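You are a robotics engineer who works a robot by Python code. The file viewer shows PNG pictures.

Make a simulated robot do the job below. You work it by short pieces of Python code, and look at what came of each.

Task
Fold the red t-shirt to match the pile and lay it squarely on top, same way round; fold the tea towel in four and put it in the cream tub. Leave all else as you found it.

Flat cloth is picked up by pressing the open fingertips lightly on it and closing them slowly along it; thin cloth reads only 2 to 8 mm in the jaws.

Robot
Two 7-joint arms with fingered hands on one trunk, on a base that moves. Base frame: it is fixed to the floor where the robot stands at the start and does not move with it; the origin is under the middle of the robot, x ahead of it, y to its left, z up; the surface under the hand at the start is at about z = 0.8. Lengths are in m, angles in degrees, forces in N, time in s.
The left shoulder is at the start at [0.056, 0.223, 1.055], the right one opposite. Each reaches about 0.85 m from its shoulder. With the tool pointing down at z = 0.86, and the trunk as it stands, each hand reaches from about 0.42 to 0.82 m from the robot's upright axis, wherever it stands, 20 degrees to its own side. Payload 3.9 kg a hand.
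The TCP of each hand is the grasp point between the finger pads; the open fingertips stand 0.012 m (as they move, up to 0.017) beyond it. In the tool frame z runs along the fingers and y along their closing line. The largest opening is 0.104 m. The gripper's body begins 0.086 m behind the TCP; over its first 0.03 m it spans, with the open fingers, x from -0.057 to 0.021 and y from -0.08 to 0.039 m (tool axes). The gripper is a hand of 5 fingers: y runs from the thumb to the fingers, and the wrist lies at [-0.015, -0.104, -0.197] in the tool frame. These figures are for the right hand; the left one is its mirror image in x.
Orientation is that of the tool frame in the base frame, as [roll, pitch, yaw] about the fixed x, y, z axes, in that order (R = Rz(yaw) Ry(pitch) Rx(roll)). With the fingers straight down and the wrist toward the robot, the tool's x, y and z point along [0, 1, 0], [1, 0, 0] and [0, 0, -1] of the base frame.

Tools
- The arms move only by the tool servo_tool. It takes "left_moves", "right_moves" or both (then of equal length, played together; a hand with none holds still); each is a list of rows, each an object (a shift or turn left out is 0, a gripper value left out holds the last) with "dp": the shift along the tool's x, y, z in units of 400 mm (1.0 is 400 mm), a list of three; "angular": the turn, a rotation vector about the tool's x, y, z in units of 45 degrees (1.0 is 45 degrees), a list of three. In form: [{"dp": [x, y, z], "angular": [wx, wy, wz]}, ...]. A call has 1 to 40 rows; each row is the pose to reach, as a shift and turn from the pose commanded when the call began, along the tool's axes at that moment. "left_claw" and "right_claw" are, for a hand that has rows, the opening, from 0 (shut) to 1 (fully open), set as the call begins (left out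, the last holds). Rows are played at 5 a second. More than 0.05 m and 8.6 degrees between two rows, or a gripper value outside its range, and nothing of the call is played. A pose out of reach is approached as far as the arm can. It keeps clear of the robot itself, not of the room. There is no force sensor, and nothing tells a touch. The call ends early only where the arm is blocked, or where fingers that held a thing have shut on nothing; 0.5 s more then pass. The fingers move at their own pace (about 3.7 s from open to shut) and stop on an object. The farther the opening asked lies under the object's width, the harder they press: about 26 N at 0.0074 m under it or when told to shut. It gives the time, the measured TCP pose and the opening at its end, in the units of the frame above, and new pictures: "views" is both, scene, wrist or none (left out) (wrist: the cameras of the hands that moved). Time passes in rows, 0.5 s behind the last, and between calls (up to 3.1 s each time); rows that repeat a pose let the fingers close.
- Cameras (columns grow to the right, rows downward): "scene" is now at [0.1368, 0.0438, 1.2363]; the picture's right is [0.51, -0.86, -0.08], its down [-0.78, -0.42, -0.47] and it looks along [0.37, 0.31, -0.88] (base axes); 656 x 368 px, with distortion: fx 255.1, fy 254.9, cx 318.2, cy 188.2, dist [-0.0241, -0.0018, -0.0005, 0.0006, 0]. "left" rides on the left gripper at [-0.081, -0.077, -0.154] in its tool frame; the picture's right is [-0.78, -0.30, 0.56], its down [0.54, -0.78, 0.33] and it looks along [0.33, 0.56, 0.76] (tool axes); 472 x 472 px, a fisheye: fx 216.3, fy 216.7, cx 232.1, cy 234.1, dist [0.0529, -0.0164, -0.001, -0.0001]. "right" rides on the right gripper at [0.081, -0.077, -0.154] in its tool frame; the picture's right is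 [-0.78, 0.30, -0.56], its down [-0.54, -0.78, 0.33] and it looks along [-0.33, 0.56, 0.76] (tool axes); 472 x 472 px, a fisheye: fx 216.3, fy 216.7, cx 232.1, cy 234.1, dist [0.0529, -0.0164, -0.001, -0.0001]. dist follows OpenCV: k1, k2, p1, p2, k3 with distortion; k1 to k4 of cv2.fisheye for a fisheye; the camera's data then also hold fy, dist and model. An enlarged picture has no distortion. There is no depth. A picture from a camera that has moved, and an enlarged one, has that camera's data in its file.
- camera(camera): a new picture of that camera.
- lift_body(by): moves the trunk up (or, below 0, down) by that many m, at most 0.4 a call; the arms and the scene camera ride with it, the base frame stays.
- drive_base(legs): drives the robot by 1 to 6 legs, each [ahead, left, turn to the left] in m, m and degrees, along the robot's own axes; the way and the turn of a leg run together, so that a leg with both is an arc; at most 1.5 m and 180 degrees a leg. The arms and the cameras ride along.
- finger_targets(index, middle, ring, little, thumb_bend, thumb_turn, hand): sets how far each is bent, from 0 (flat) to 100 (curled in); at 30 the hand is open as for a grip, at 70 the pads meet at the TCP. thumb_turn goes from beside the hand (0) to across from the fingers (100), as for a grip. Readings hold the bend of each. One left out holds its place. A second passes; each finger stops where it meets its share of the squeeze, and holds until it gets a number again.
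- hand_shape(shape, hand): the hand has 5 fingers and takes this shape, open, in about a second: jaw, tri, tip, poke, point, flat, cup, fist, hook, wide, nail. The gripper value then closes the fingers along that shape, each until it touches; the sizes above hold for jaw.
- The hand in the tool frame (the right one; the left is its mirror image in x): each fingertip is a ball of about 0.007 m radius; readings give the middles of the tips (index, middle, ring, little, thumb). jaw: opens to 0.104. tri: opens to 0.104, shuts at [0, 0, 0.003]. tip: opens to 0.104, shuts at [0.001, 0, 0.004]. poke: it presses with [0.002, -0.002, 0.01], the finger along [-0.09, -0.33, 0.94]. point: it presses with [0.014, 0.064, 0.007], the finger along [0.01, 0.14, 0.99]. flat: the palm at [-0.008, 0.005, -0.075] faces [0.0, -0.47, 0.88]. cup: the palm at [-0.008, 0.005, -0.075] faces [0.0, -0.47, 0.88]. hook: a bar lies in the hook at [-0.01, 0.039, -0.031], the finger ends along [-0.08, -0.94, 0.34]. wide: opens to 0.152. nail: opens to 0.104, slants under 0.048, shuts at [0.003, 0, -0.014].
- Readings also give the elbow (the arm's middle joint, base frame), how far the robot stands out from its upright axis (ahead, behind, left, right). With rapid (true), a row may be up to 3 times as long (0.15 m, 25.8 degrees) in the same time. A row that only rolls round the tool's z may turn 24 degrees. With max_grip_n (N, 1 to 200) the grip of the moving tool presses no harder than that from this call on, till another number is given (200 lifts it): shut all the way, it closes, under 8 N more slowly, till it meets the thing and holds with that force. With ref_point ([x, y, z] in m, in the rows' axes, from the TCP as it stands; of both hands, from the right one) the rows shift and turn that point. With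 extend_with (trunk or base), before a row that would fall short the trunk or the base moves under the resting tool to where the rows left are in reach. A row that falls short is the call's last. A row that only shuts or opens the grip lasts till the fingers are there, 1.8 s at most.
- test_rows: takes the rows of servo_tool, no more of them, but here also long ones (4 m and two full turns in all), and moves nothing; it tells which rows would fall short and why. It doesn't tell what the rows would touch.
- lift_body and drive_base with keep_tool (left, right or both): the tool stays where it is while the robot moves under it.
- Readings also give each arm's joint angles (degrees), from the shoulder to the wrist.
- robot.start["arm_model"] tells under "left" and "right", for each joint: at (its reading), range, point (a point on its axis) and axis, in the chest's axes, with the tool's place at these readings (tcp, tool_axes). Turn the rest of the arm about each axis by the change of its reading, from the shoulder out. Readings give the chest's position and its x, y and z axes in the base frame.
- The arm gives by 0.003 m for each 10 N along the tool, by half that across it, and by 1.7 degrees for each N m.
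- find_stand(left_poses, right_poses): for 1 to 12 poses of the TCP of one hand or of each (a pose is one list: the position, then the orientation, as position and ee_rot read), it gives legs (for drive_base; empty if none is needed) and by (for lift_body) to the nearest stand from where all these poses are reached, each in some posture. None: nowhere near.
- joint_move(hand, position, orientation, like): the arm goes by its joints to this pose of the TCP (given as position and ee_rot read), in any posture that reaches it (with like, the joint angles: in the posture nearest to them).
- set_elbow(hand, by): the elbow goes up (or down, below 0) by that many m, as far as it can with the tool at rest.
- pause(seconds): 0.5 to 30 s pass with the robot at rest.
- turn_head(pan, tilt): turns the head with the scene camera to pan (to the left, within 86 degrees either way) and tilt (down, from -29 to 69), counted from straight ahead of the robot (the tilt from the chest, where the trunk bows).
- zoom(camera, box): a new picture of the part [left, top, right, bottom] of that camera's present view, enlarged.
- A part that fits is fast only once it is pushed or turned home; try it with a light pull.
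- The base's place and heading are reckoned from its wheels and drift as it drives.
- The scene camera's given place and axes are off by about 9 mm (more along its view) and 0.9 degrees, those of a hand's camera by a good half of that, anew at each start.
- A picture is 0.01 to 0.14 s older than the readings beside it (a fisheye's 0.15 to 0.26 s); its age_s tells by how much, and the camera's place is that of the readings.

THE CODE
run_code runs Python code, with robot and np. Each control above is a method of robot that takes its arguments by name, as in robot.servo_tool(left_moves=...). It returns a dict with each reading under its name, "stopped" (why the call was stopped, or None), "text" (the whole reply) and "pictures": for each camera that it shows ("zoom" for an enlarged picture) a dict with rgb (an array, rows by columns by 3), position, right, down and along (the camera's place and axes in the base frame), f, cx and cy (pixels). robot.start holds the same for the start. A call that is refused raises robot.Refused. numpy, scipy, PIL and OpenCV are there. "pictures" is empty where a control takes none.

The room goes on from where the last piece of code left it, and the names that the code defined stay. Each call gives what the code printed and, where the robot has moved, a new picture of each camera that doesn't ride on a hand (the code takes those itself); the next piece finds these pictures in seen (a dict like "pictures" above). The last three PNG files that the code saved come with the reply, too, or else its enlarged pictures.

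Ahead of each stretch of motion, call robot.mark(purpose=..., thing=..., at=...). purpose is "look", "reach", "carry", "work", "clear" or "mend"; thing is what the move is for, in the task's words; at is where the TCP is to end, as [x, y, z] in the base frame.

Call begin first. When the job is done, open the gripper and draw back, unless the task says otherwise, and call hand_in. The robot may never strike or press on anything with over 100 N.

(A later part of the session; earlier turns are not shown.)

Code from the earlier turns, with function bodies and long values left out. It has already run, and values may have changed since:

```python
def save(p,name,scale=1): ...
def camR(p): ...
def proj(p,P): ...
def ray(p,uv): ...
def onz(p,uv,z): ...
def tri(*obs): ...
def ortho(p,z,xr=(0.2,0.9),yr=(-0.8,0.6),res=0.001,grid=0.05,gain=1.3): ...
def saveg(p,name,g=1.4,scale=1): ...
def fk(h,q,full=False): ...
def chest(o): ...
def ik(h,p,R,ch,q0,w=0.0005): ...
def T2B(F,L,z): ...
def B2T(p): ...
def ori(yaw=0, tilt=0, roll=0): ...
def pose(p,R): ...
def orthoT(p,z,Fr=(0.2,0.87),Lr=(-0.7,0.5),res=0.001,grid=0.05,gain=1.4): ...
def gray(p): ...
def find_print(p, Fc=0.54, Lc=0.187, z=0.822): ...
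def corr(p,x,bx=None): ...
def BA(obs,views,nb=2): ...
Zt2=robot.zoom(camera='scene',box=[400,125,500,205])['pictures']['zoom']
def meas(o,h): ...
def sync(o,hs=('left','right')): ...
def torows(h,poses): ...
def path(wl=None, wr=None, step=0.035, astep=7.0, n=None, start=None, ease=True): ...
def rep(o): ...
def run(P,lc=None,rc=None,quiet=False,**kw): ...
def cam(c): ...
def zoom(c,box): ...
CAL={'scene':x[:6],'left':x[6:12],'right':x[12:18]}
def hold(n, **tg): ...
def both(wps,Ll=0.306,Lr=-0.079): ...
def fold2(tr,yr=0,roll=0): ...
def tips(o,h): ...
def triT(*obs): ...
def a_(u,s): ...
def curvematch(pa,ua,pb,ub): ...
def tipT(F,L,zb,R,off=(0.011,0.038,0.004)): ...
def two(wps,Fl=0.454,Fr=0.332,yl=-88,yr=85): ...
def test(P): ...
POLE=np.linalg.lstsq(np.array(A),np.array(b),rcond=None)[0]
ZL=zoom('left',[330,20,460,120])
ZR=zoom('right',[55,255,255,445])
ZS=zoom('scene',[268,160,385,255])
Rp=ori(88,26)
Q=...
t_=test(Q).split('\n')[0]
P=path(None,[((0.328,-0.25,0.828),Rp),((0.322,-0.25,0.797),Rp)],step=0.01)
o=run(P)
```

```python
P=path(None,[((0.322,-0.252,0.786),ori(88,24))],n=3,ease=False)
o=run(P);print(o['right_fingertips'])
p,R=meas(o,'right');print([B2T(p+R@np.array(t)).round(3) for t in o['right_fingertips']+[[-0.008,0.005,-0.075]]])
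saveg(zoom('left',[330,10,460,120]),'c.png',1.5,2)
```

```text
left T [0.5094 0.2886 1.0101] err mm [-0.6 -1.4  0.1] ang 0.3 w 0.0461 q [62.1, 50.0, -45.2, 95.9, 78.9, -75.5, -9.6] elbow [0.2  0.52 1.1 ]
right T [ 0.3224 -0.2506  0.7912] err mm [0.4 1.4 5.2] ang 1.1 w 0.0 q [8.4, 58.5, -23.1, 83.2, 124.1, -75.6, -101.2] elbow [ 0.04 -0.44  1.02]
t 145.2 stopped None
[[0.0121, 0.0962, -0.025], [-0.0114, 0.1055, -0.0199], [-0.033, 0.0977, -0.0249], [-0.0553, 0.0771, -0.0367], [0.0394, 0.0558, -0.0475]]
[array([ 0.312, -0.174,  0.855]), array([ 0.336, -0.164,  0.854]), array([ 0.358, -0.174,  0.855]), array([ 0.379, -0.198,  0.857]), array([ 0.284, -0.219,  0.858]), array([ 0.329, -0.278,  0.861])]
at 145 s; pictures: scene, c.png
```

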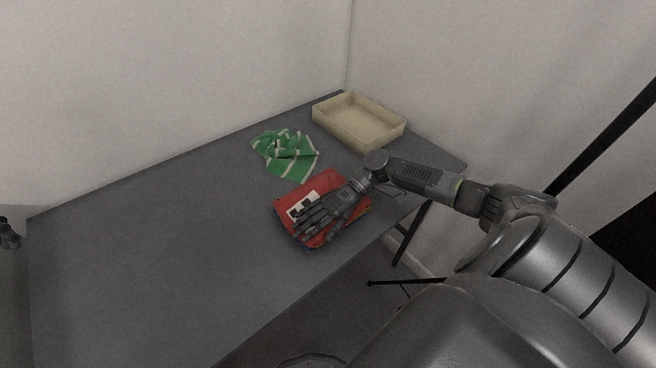

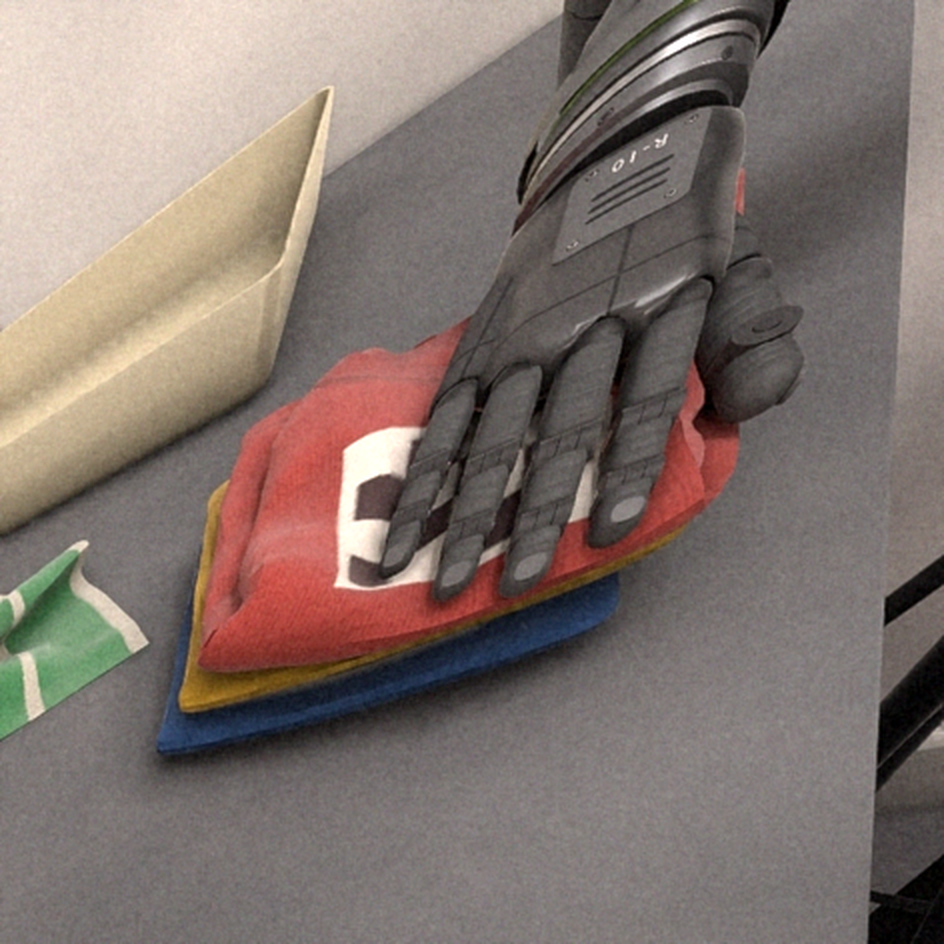

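```python
ZS=zoom('scene',[250,130,430,260]);ZL=zoom('left',[330,10,460,120])
tnl=triT((ZS,a_((803,78),2)),(ZL,a_((281,264),2)));print('tub near-left rim',tnl)
Rp2=ori(84,24)
P=path(None,[((0.325,-0.252,0.835),Rp2),((0.365,-0.252,0.845),Rp2),((0.398,-0.252,0.83),Rp2),((0.40,-0.252,0.789),Rp2)],step=0.014)
P['right']+=[P['right'][-1]]*2
t_=test(P).split('\n')[0];print(t_)
if tnl[0][1]<-0.495 or tnl[0][2]<0.875:
    o=run(P)
    o=run(path(None,[((0.40,-0.252,0.84),Rp2),((0.43,-0.23,0.90),ori(70,20))],step=0.02));print('elbow-pole',np.linalg.norm(B2T(o['right_elbow'])[:2]-POLE))
    ZS=zoom('scene',[268,160,385,255]);ZL=zoom('left',[330,10,460,120])
    saveg(ZS,'a.png',1.5,2);saveg(ZL,'c.png',1.5,2)
```

```text
tub near-left rim (array([ 0.463, -0.533,  0.865]), array([0.0002, 0.0002]))
every row is in reach
left T [0.5099 0.2884 1.0099] err mm [-0.1 -1.6 -0.1] ang 0.2 w 0.0461 q [62.2, 50.0, -45.1, 95.9, 78.9, -75.6, -9.5] elbow [0.2  0.52 1.1 ]
right T [ 0.4006 -0.2513  0.7924] err mm [0.6 0.7 3.4] ang 0.7 w 0.0961 q [23.9, 50.1, -27.2, 69.2, 118.0, -79.6, -97.2] elbow [ 0.1  -0.41  1.  ]
t 150.2 stopped None
left T [0.5106 0.2879 1.0099] err mm [ 0.6 -2.1 -0.1] ang 0.3 w 0.0461 q [62.2, 50.0, -45.2, 95.9, 78.9, -75.6, -9.6] elbow [0.2  0.52 1.1 ]
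right T [ 0.4302 -0.2296  0.8993] err mm [ 0.2  0.4 -0.7] ang 0.3 w 0.0 q [25.2, 60.1, -25.2, 92.1, 114.0, -63.6, -67.5] elbow [ 0.09 -0.45  1.04]
t 152.5 stopped None
elbow-pole 0.13849889671307977
at 153 s; pictures: scene, a.png, c.png
```

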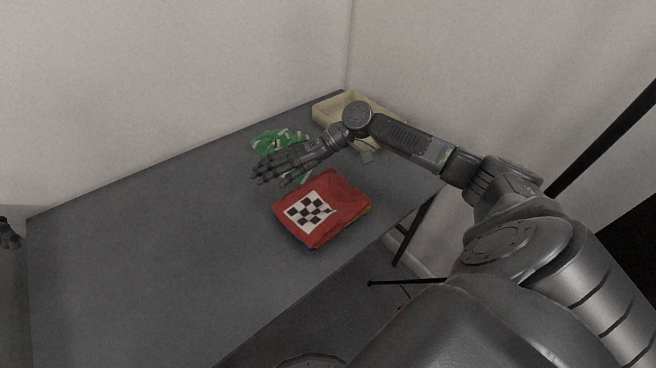

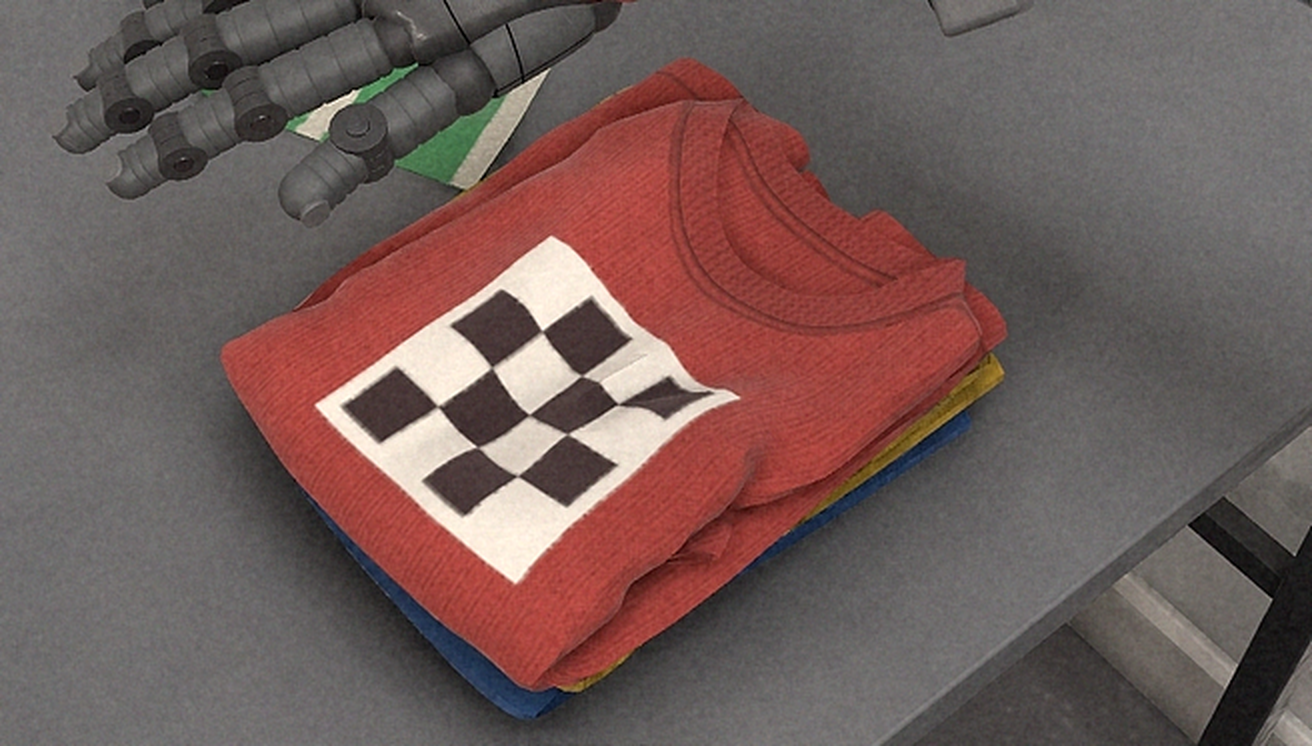

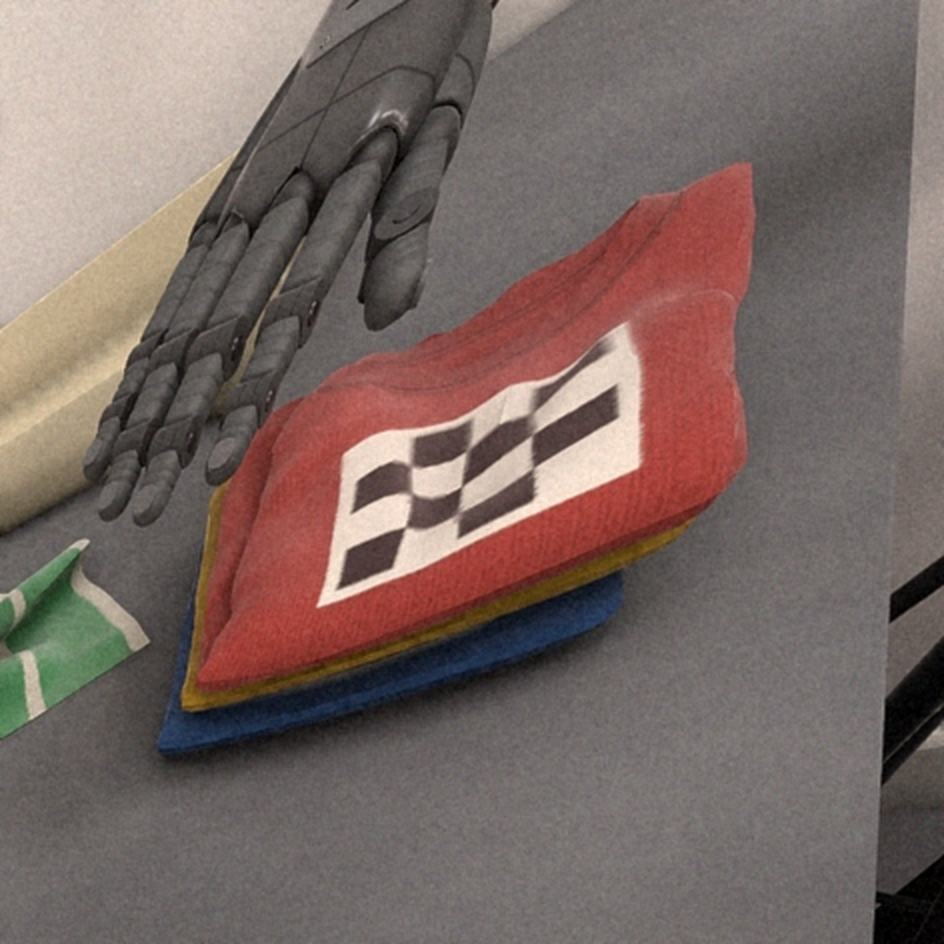

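```python
for n,a,c in [('print nl',(515,584),(639,470)),('print fl',(315,405),(317,607)),('print nr',(740,397),(626,323)),('collar n',(966,260),(751,163)),('corner fl',(221,355),(197,688)),('x',(530,415),(465,490))]:
    print(n,triT((ZS,a_(a,2)),(ZL,a_(c,2))))
Zt3=zoom('left',[255,30,365,105]);saveg(Zt3,'a.png',1.5,2.4)
saveg(cam('right'),'b.png',1.5,2)
orthoT(corr(Zt2,CAL['scene']),0.812,Fr=(0.45,0.87),Lr=(-0.55,-0.15),res=0.0004).save('c.png')
```

```text
print nl (array([ 0.312, -0.186,  0.869]), array([0., 0.]))
print fl (array([ 0.404, -0.177,  0.868]), array([0.0003, 0.0003]))
print nr (array([ 0.32 , -0.282,  0.871]), array([0.0003, 0.0003]))
collar n (array([ 0.3  , -0.365,  0.875]), array([0.0126, 0.0126]))
corner fl (array([ 0.449, -0.168,  0.854]), array([0.0001, 0.0001]))
x (array([ 0.36 , -0.229,  0.863]), array([0.0007, 0.0007]))
at 153 s; pictures: a.png, b.png, c.png
```

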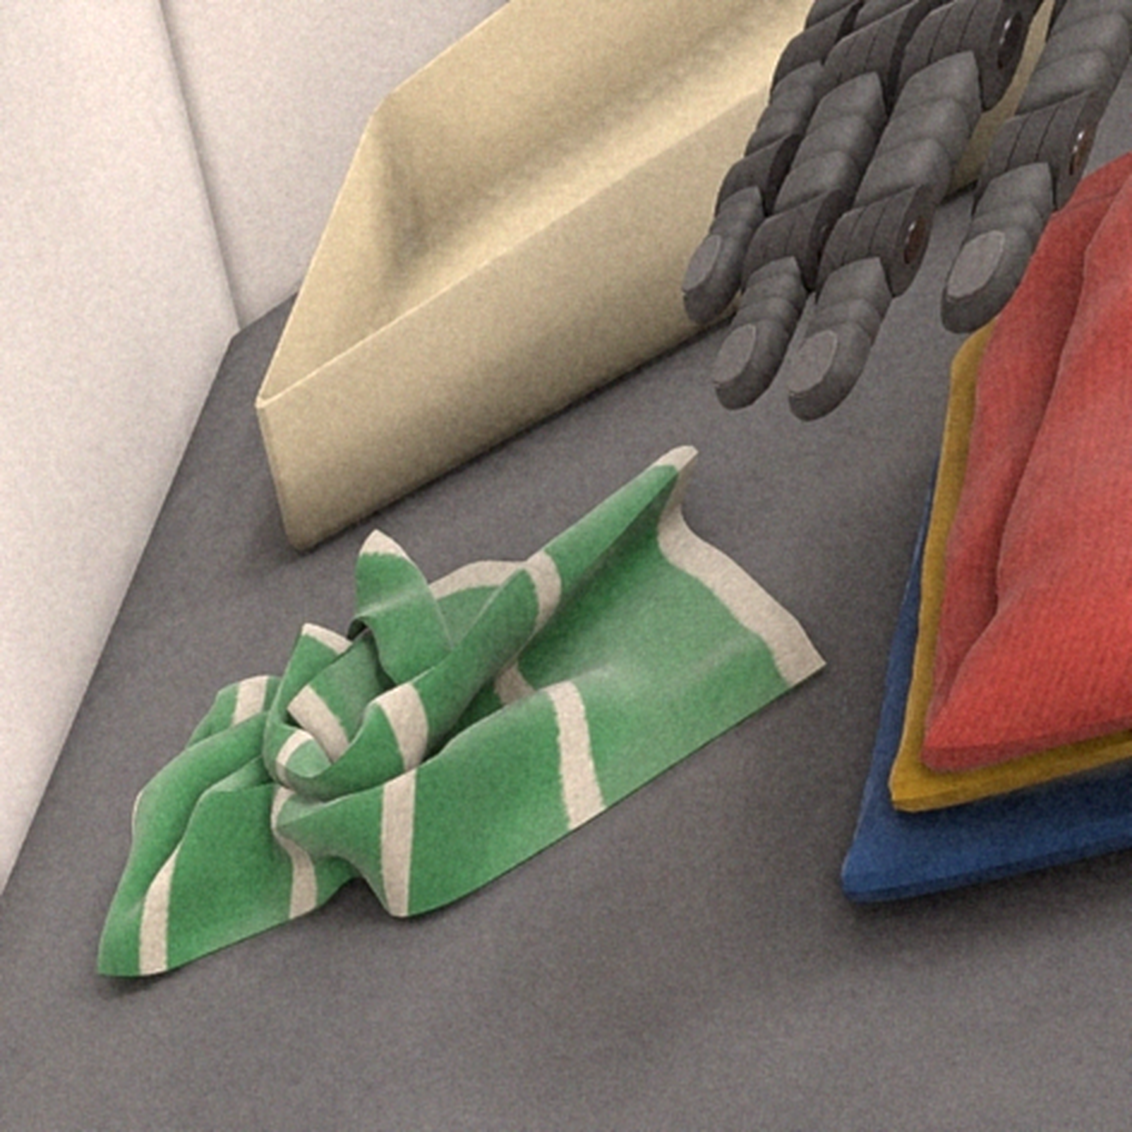

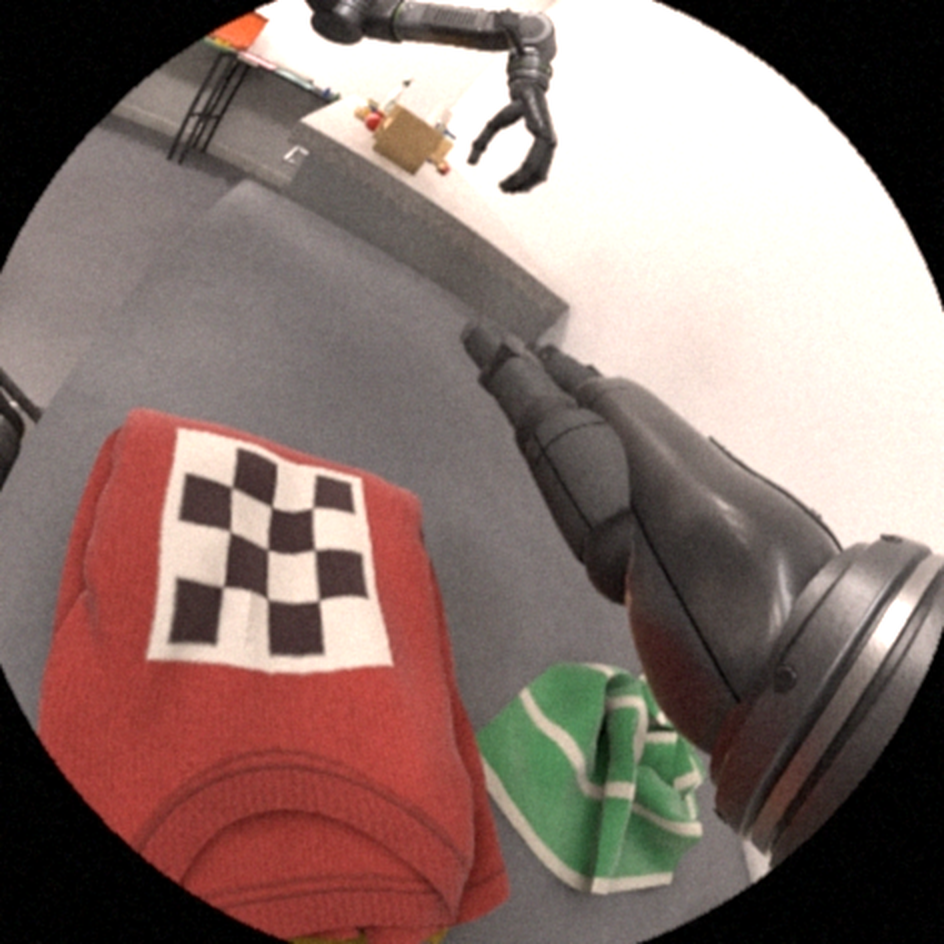

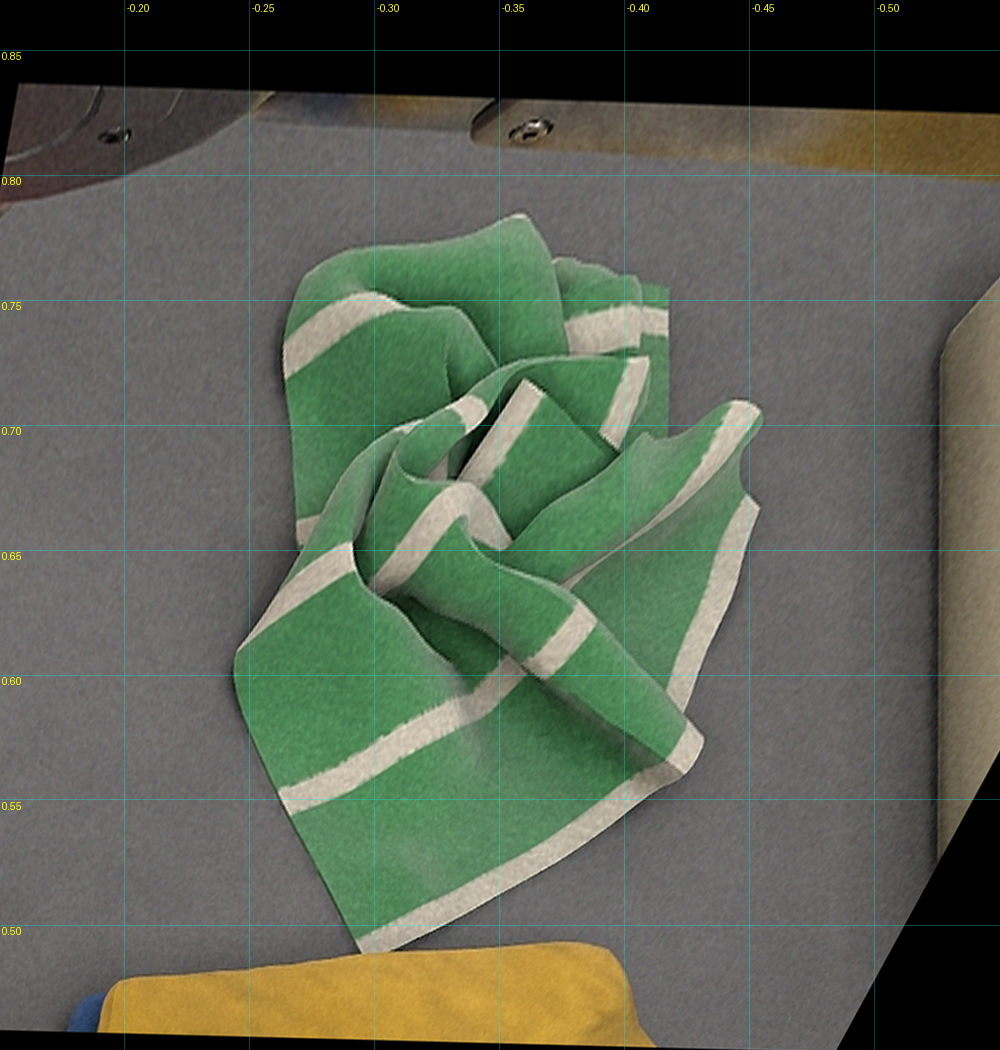

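```python
Q=path(None,[((0.52,-0.29,0.92),ori(58,0)),((0.535,-0.305,0.811),ori(58)),((0.557,-0.2,0.811),ori(48)),((0.56,-0.02,0.811),ori(32)),((0.53,0.15,0.811),ori(18))],step=0.045);t_=test(Q).split('\n')[0];print(t_)
if 'every row' in t_:
    robot.mark(purpose="reach",thing="tea towel",at=list(T2B(0.535,-0.305,0.812)))
    o=run(path(None,[((0.48,-0.26,0.945),ori(62,10))],step=0.03,ease=False),quiet=True)
    o=robot.hand_shape(shape='jaw',hand='right')
    wl=[((0.50,0.31,1.02),ori(-30)),((0.48,0.33,1.03),ori(-10))]
    wr=[((0.53,-0.303,0.91),ori(58,2)),((0.536,-0.306,0.85),ori(58))]
    o=run(path(wl,wr,step=0.016),rc=0.3,lc=0.35);print(tips(o,'right'))
    ZR=cam('right');saveg(ZR,'b.png',1.5,2);saveg(zoom('scene',[230,100,400,240]),'a.png',1.5,2)
    orthoT(ZR,0.804,Fr=(0.45,0.80),Lr=(-0.5,-0.15),res=0.0005).save('c.png')
```

```text
every row is in reach
left T [0.4809 0.3294 1.0298] err mm [ 0.9 -0.6 -0.2] ang 0.1 w 0.0374 q [60.5, 58.1, -43.8, 112.1, 60.9, -82.2, 32.8] elbow [0.17 0.55 1.11]
right T [ 0.5361 -0.3047  0.8497] err mm [ 0.1  1.3 -0.3] ang 0.4 w 0.0328 q [50.5, 47.1, -40.7, 61.9, 90.9, -70.9, -60.6] elbow [ 0.19 -0.4   1.05]
t 158.0 stopped None
right gap index 0.0458 middle 0.0453 z [0.0044 0.0037 0.0003 0.003 ]
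at 158 s; pictures: scene, b.png, a.png, c.png
```

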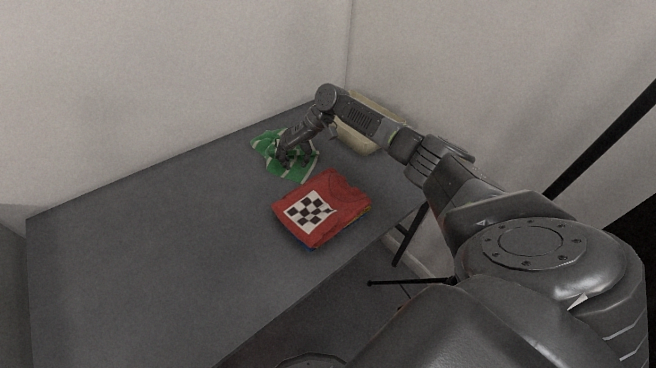

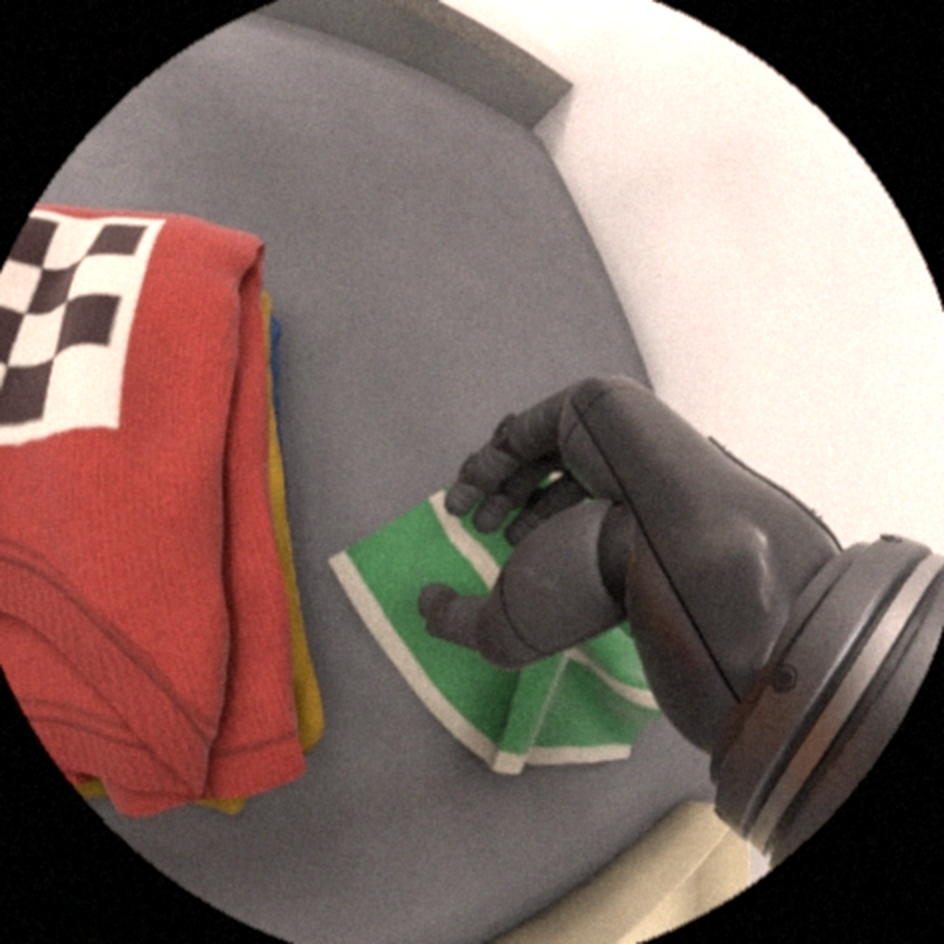

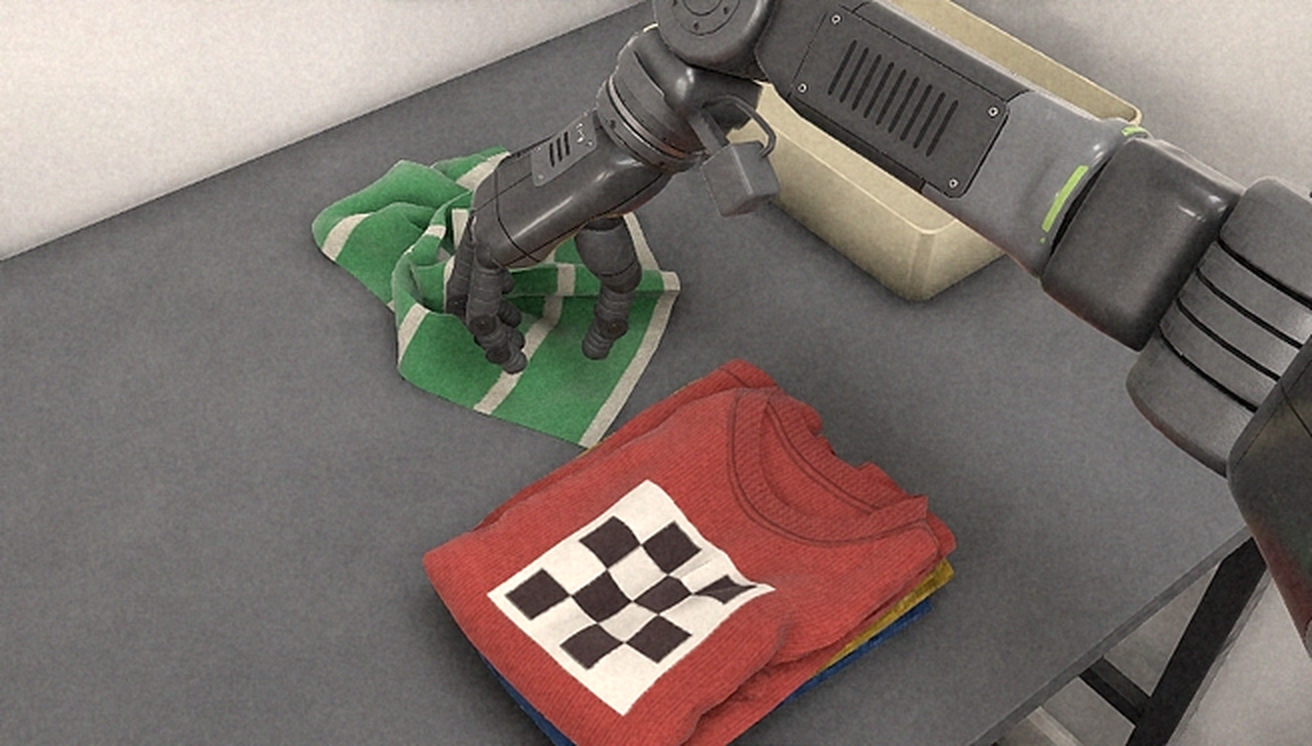

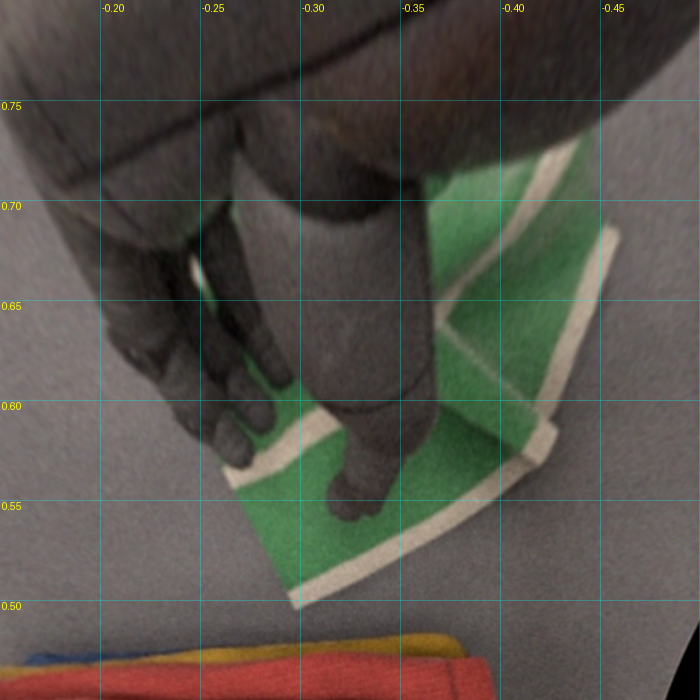

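```python
o=run(path(None,[((0.538,-0.304,0.8108),ori(58))],step=0.012))
robot.mark(purpose="carry",thing="tea towel: slide to the free middle",at=list(T2B(0.53,0.15,0.811)))
if B2T(meas(o,'right')[0])[2]>0.8118:
    o=run(path(None,[((0.562,-0.2,0.8108),ori(48)),((0.563,-0.02,0.8108),ori(32)),((0.535,0.15,0.8108),ori(18))],step=0.024))
    o=robot.turn_head(pan=0,tilt=48)
saveg(cam('right'),'b.png',1.5,2);saveg(zoom('scene',[200,110,440,290]),'a.png',1.5,2);saveg(cam('left'),'c.png',1.5,2)
```

```text
left T [0.4805 0.3294 1.0298] err mm [ 0.5 -0.6 -0.2] ang 0.1 w 0.0374 q [60.4, 58.1, -43.8, 112.1, 60.9, -82.2, 32.8] elbow [0.17 0.55 1.11]
right T [ 0.5386 -0.3027  0.8131] err mm [0.6 1.3 2.3] ang 0.4 w 0.0328 q [48.7, 44.1, -40.6, 56.7, 90.5, -68.4, -65.1] elbow [ 0.19 -0.39  1.04]
t 159.4 stopped None
left T [0.4806 0.3304 1.0293] err mm [ 0.6  0.4 -0.7] ang 0.1 w 0.0374 q [60.6, 58.0, -43.9, 112.1, 60.8, -82.3, 32.9] elbow [0.17 0.55 1.11]
right T [0.5345 0.1526 0.8137] err mm [-0.5  2.6  2.9] ang 0.1 w 0.0317 q [51.4, -1.7, -61.5, 68.4, 18.2, -67.9, 41.9] elbow [ 0.26 -0.14  0.99]
t 164.7 stopped None
at 166 s; pictures: scene, b.png, a.png, c.png
```

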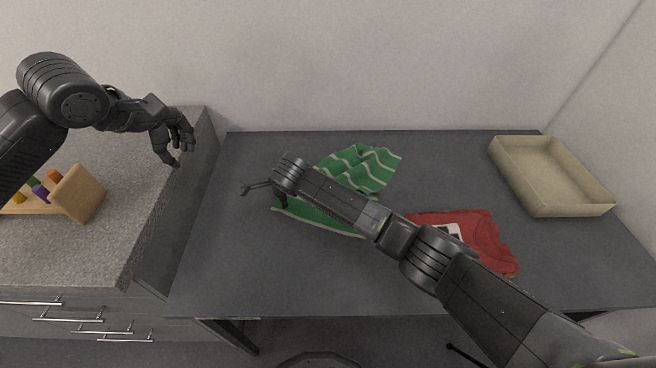

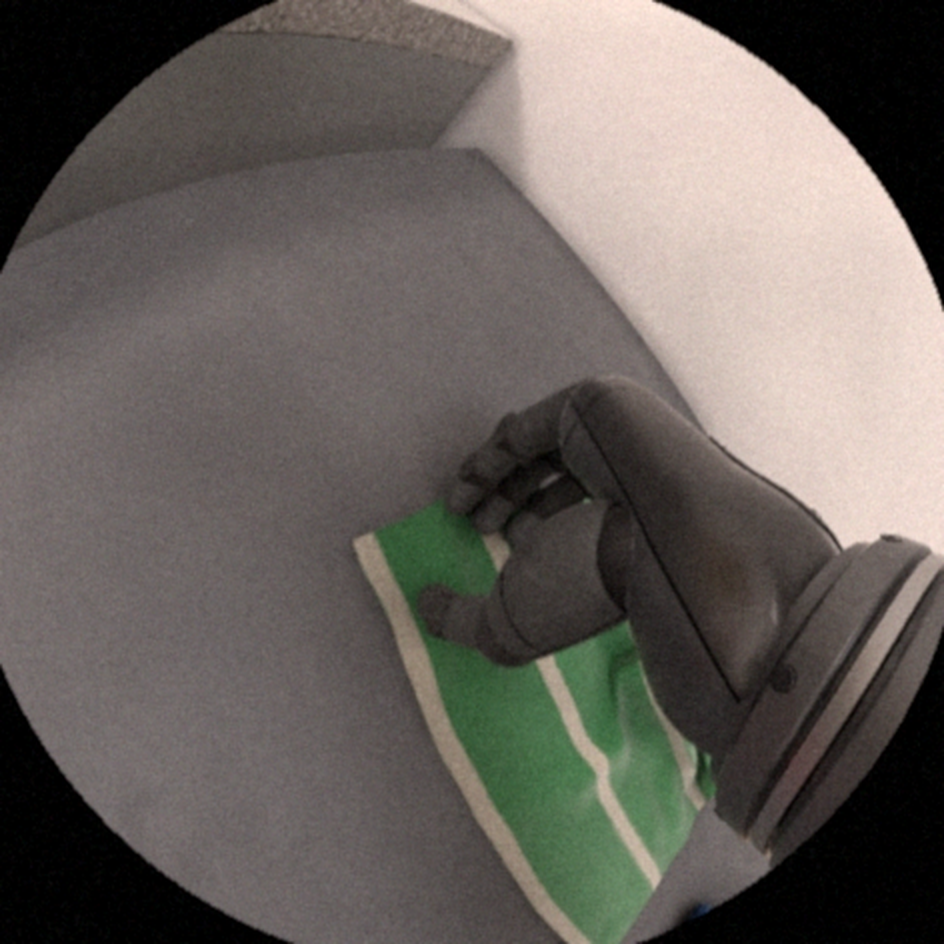

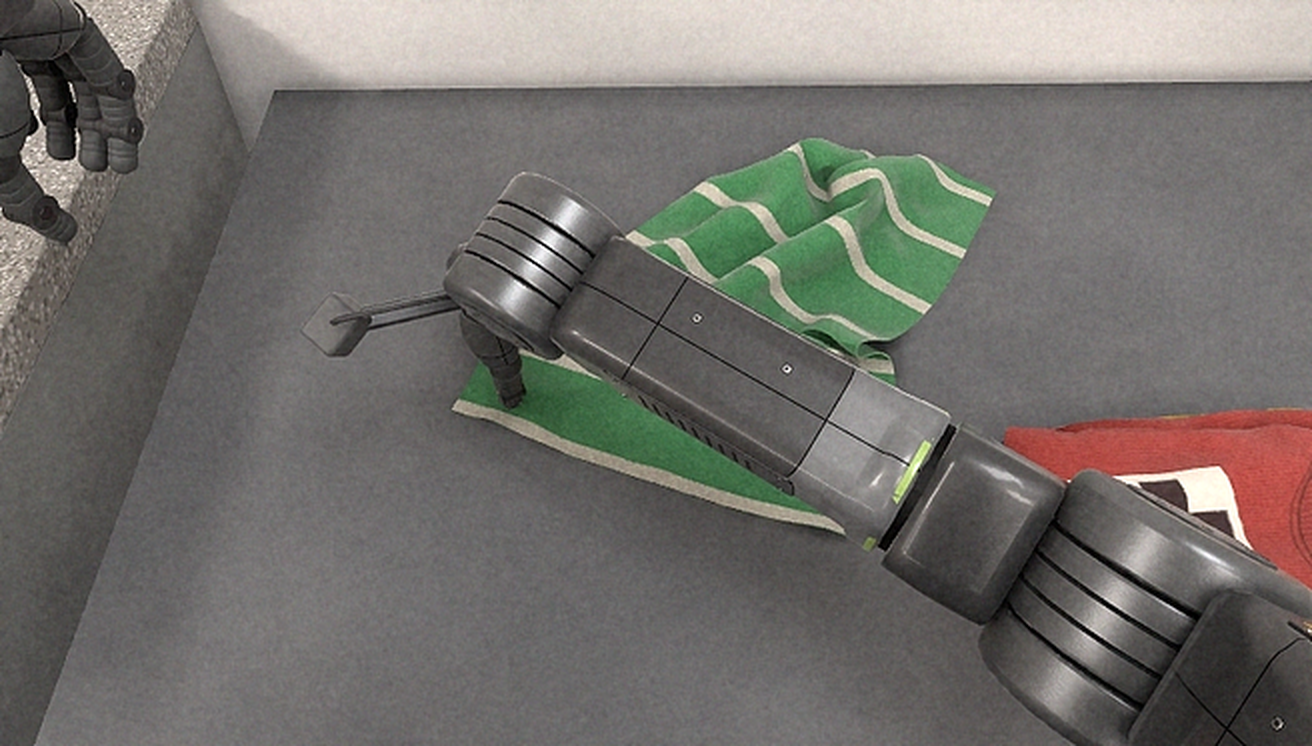

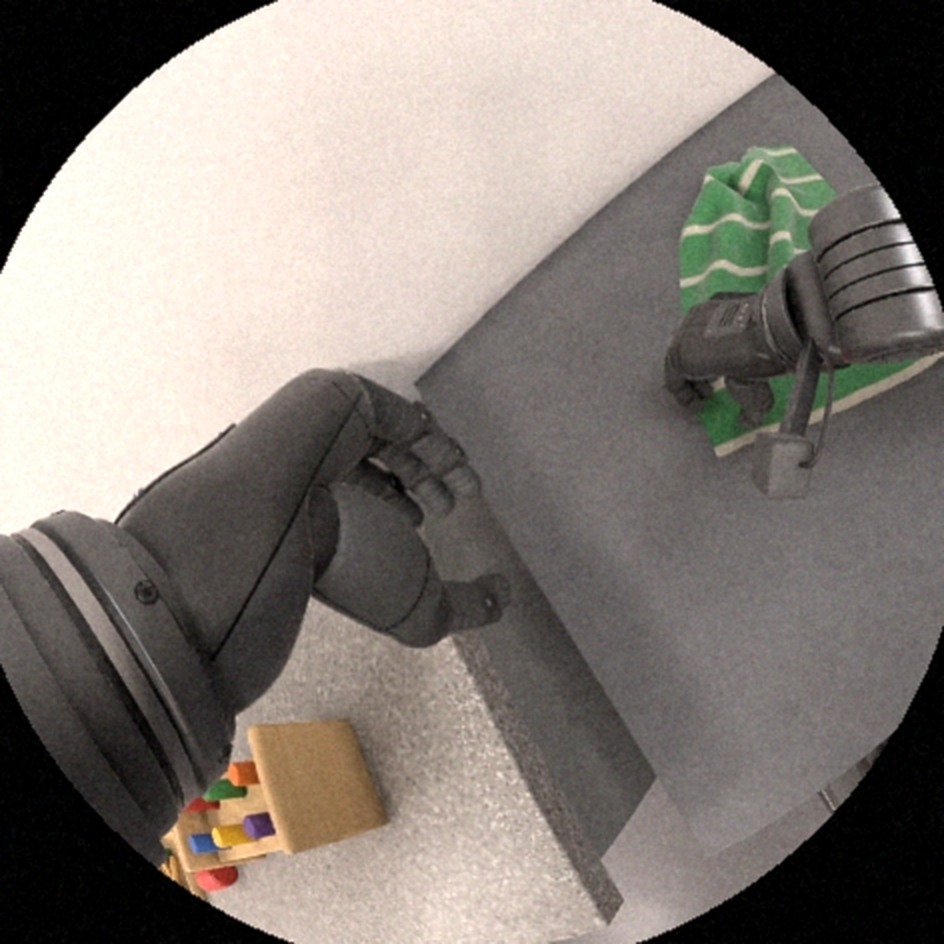

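```python
ZS=zoom('scene',[200,110,440,290]);CR=cam('right')
A_=B2T(onz(CR,a_((352,540),2),0.804));print('A',A_,B2T(onz(ZS,a_((452,410),2),0.804)),'near B',B2T(onz(ZS,a_((845,535),2),0.804)))
robot.mark(purpose="reach",thing="tea towel: two corners",at=list(T2B(0.525,0.165,0.812)))
wl=[((0.485,0.325,1.025),ori(-10)),((0.51,0.26,0.96),ori(-18)),((0.522,0.175,0.875),ori(-24))]
wr=[((0.53,0.14,0.865),ori(16)),((0.48,0.0,0.89),ori(0)),((0.44,-0.07,0.875),ori(-8))]
P=path(wl,wr,step=0.026);t_=test(P).split('\n')[0];print(t_)
if 'every row' in t_:
    o=run(P,lc=0.33,rc=0.33);print('elbow-pole',np.linalg.norm(B2T(o['right_elbow'])[:2]-POLE))
    orthoT(zoom('scene',[230,120,440,270]),0.804,Fr=(0.35,0.85),Lr=(-0.25,0.3),res=0.0005).save('a.png')
    orthoT(cam('left'),0.804,Fr=(0.35,0.85),Lr=(-0.25,0.3),res=0.0005).save('b.png')
    orthoT(cam('right'),0.804,Fr=(0.35,0.85),Lr=(-0.25,0.3),res=0.0005).save('c.png')
```

```text
A [0.50889573 0.18600248 0.804     ] [0.5090303  0.18341077 0.804     ] near B [ 0.40759405 -0.07040642  0.804     ]
every row is in reach
left T [0.5221 0.1741 0.8746] err mm [ 0.1 -0.9 -0.4] ang 0.3 w 0.0364 q [53.1, 34.8, -58.0, 97.2, 43.0, -67.4, 29.1] elbow [0.23 0.45 1.03]
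right T [ 0.4402 -0.0691  0.8757] err mm [0.2 0.9 0.7] ang 0.1 w 0.0331 q [37.9, 28.9, -49.7, 117.1, 15.1, -97.7, 60.7] elbow [ 0.19 -0.31  0.96]
t 169.8 stopped None
elbow-pole 0.3059550704008472
at 170 s; pictures: scene, a.png, b.png, c.png
```

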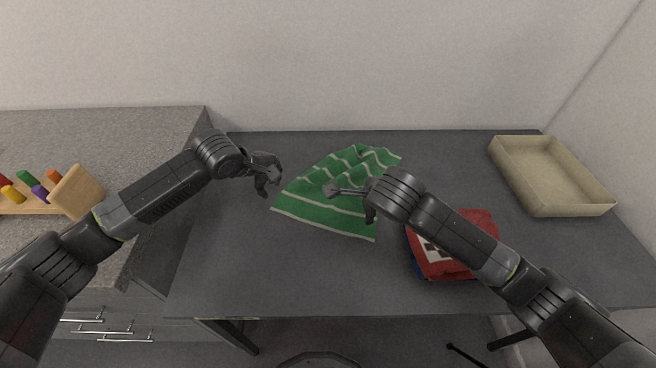

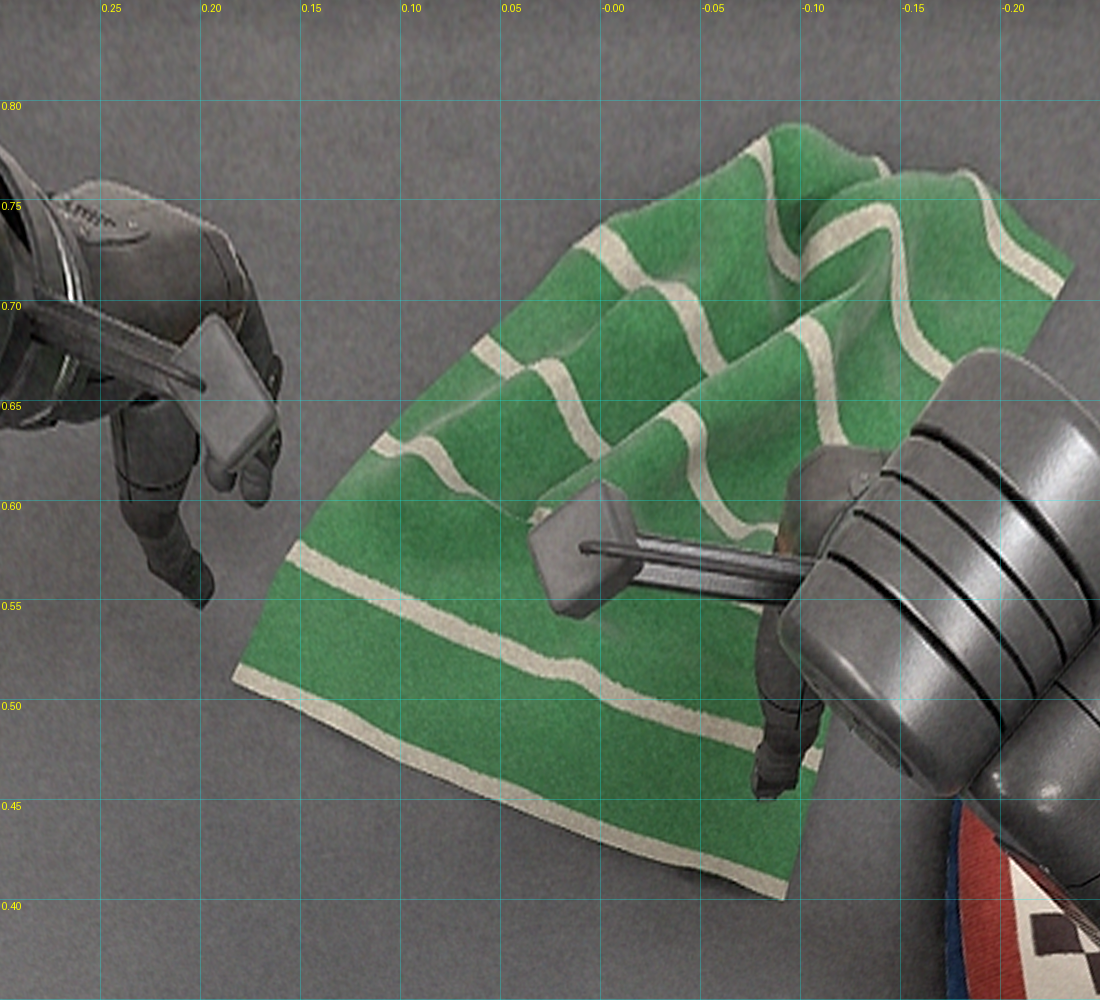

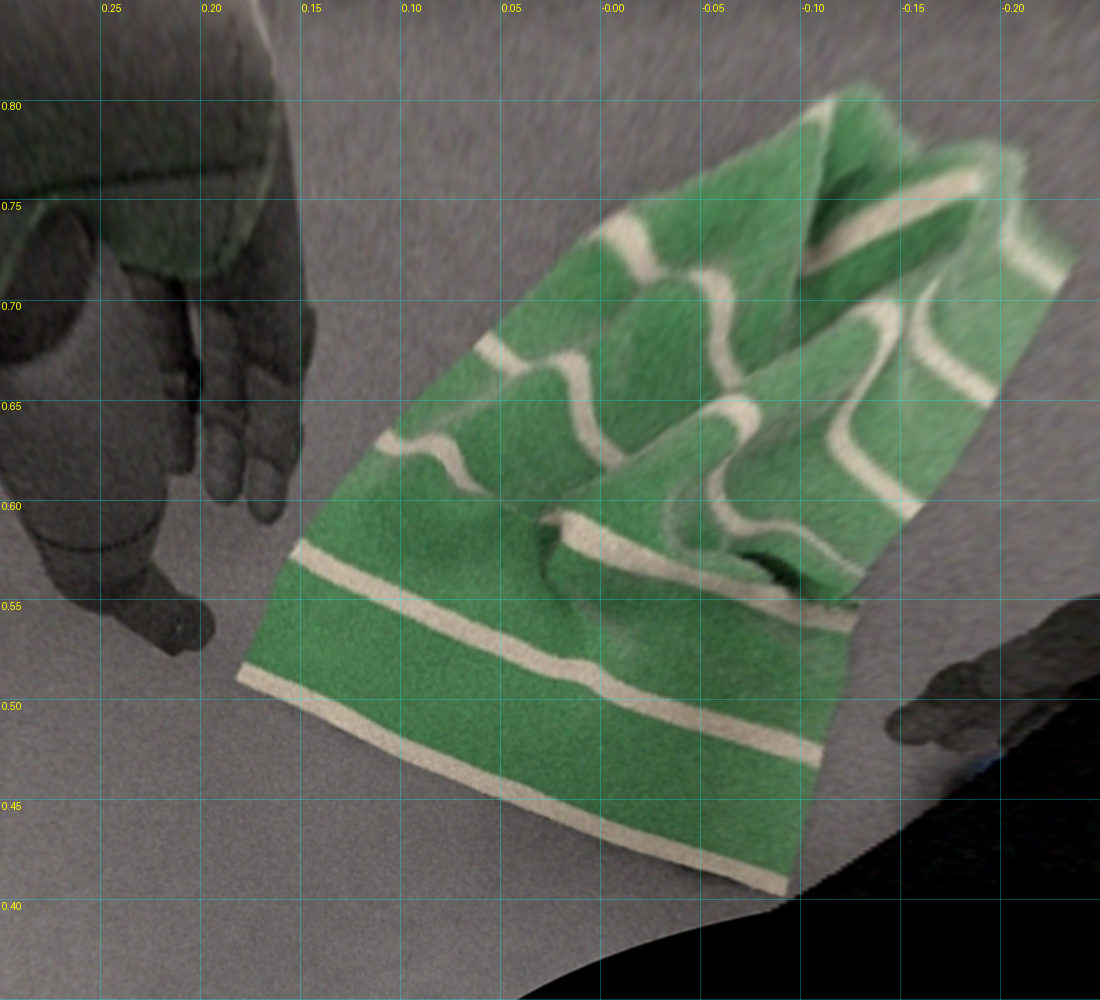

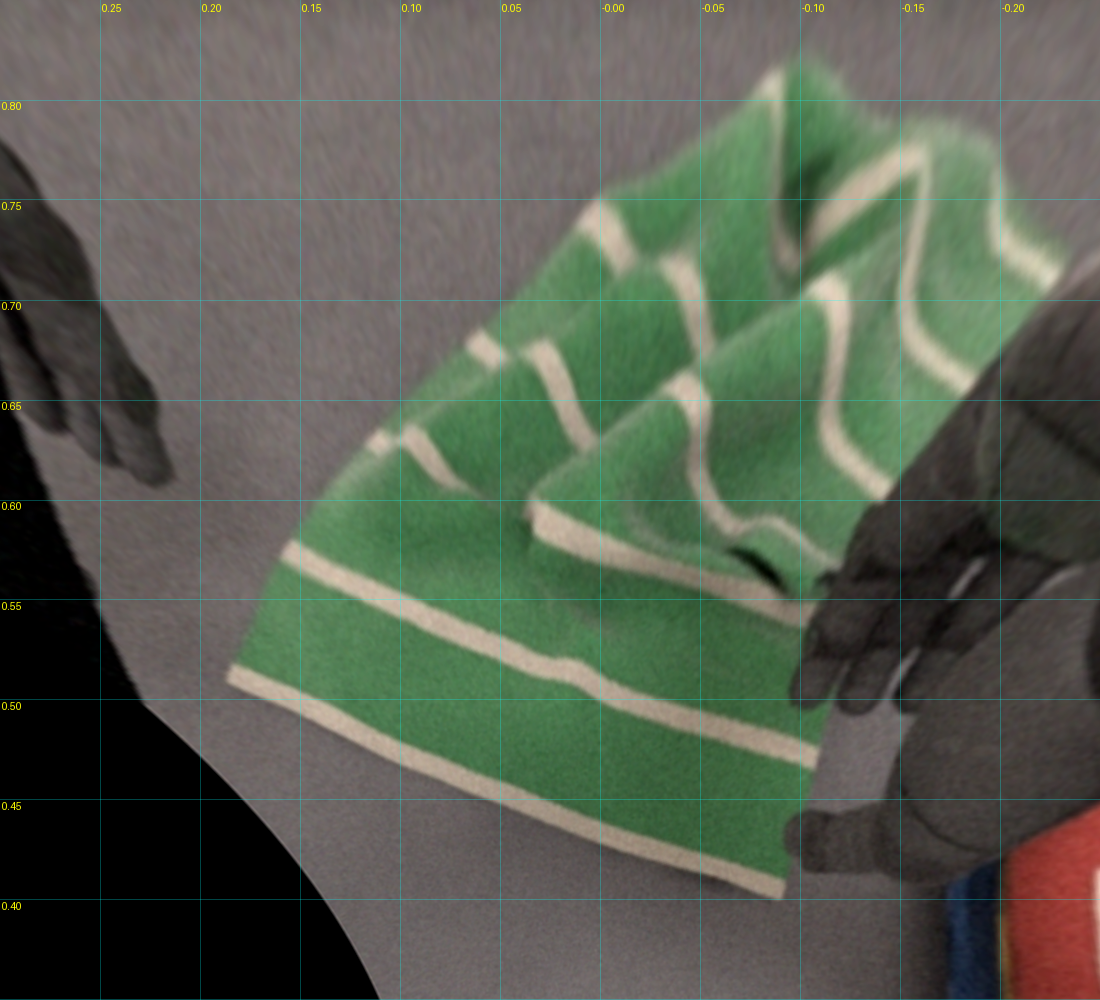

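```python
def pair(wps,Lc=0.11,h=0.131,yaw=0):
    return [((F,Lc+h,z),ori(-yaw,t)) for F,z,t in wps],[((F,Lc-h,z),ori(yaw,t)) for F,z,t in wps]
Q=path(*pair([(0.56,1.05,10),(0.68,1.27,25),(0.52,1.13,10),(0.36,1.01,-5),(0.48,0.96,-12),(0.61,0.83,-15)]),step=0.045);t_=test(Q).split('\n')[0];print(t_)
RA=ori(-23);RB=ori(-16)
pA=(0.519,0.1595);pB=(0.4243,-0.0805)
if 'every row' in t_:
    P=path([((*pA,0.835),RA),((*pA,0.8108),RA)],[((*pB,0.835),RB),((*pB,0.8108),RB)],step=0.016)
    o=run(P,lc=0.40,rc=0.40);print(tips(o,'left'),tips(o,'right'))
    saveg(zoom('left',[160,180,330,350]),'a.png',1.7,1.4);saveg(zoom('right',[140,180,310,350]),'b.png',1.7,1.4)
```

```text
every row is in reach
left T [0.5192 0.1588 0.8121] err mm [ 0.2 -0.7  1.3] ang 0.1 w 0.0425 q [47.7, 31.3, -60.3, 92.0, 35.8, -60.9, 30.7] elbow [0.22 0.43 1.  ]
right T [ 0.4243 -0.08    0.8128] err mm [0.  0.5 2. ] ang 0.2 w 0.04 q [30.7, 29.3, -52.6, 113.7, 6.5, -93.8, 69.5] elbow [ 0.16 -0.31  0.94]
t 171.6 stopped None
left gap index 0.0555 middle 0.0557 z [0.0039 0.0042 0.0001 0.0016] right gap index 0.0555 middle 0.0560 z [0.0036 0.0044 0.0005 0.0028]
at 172 s; pictures: scene, a.png, b.png
```

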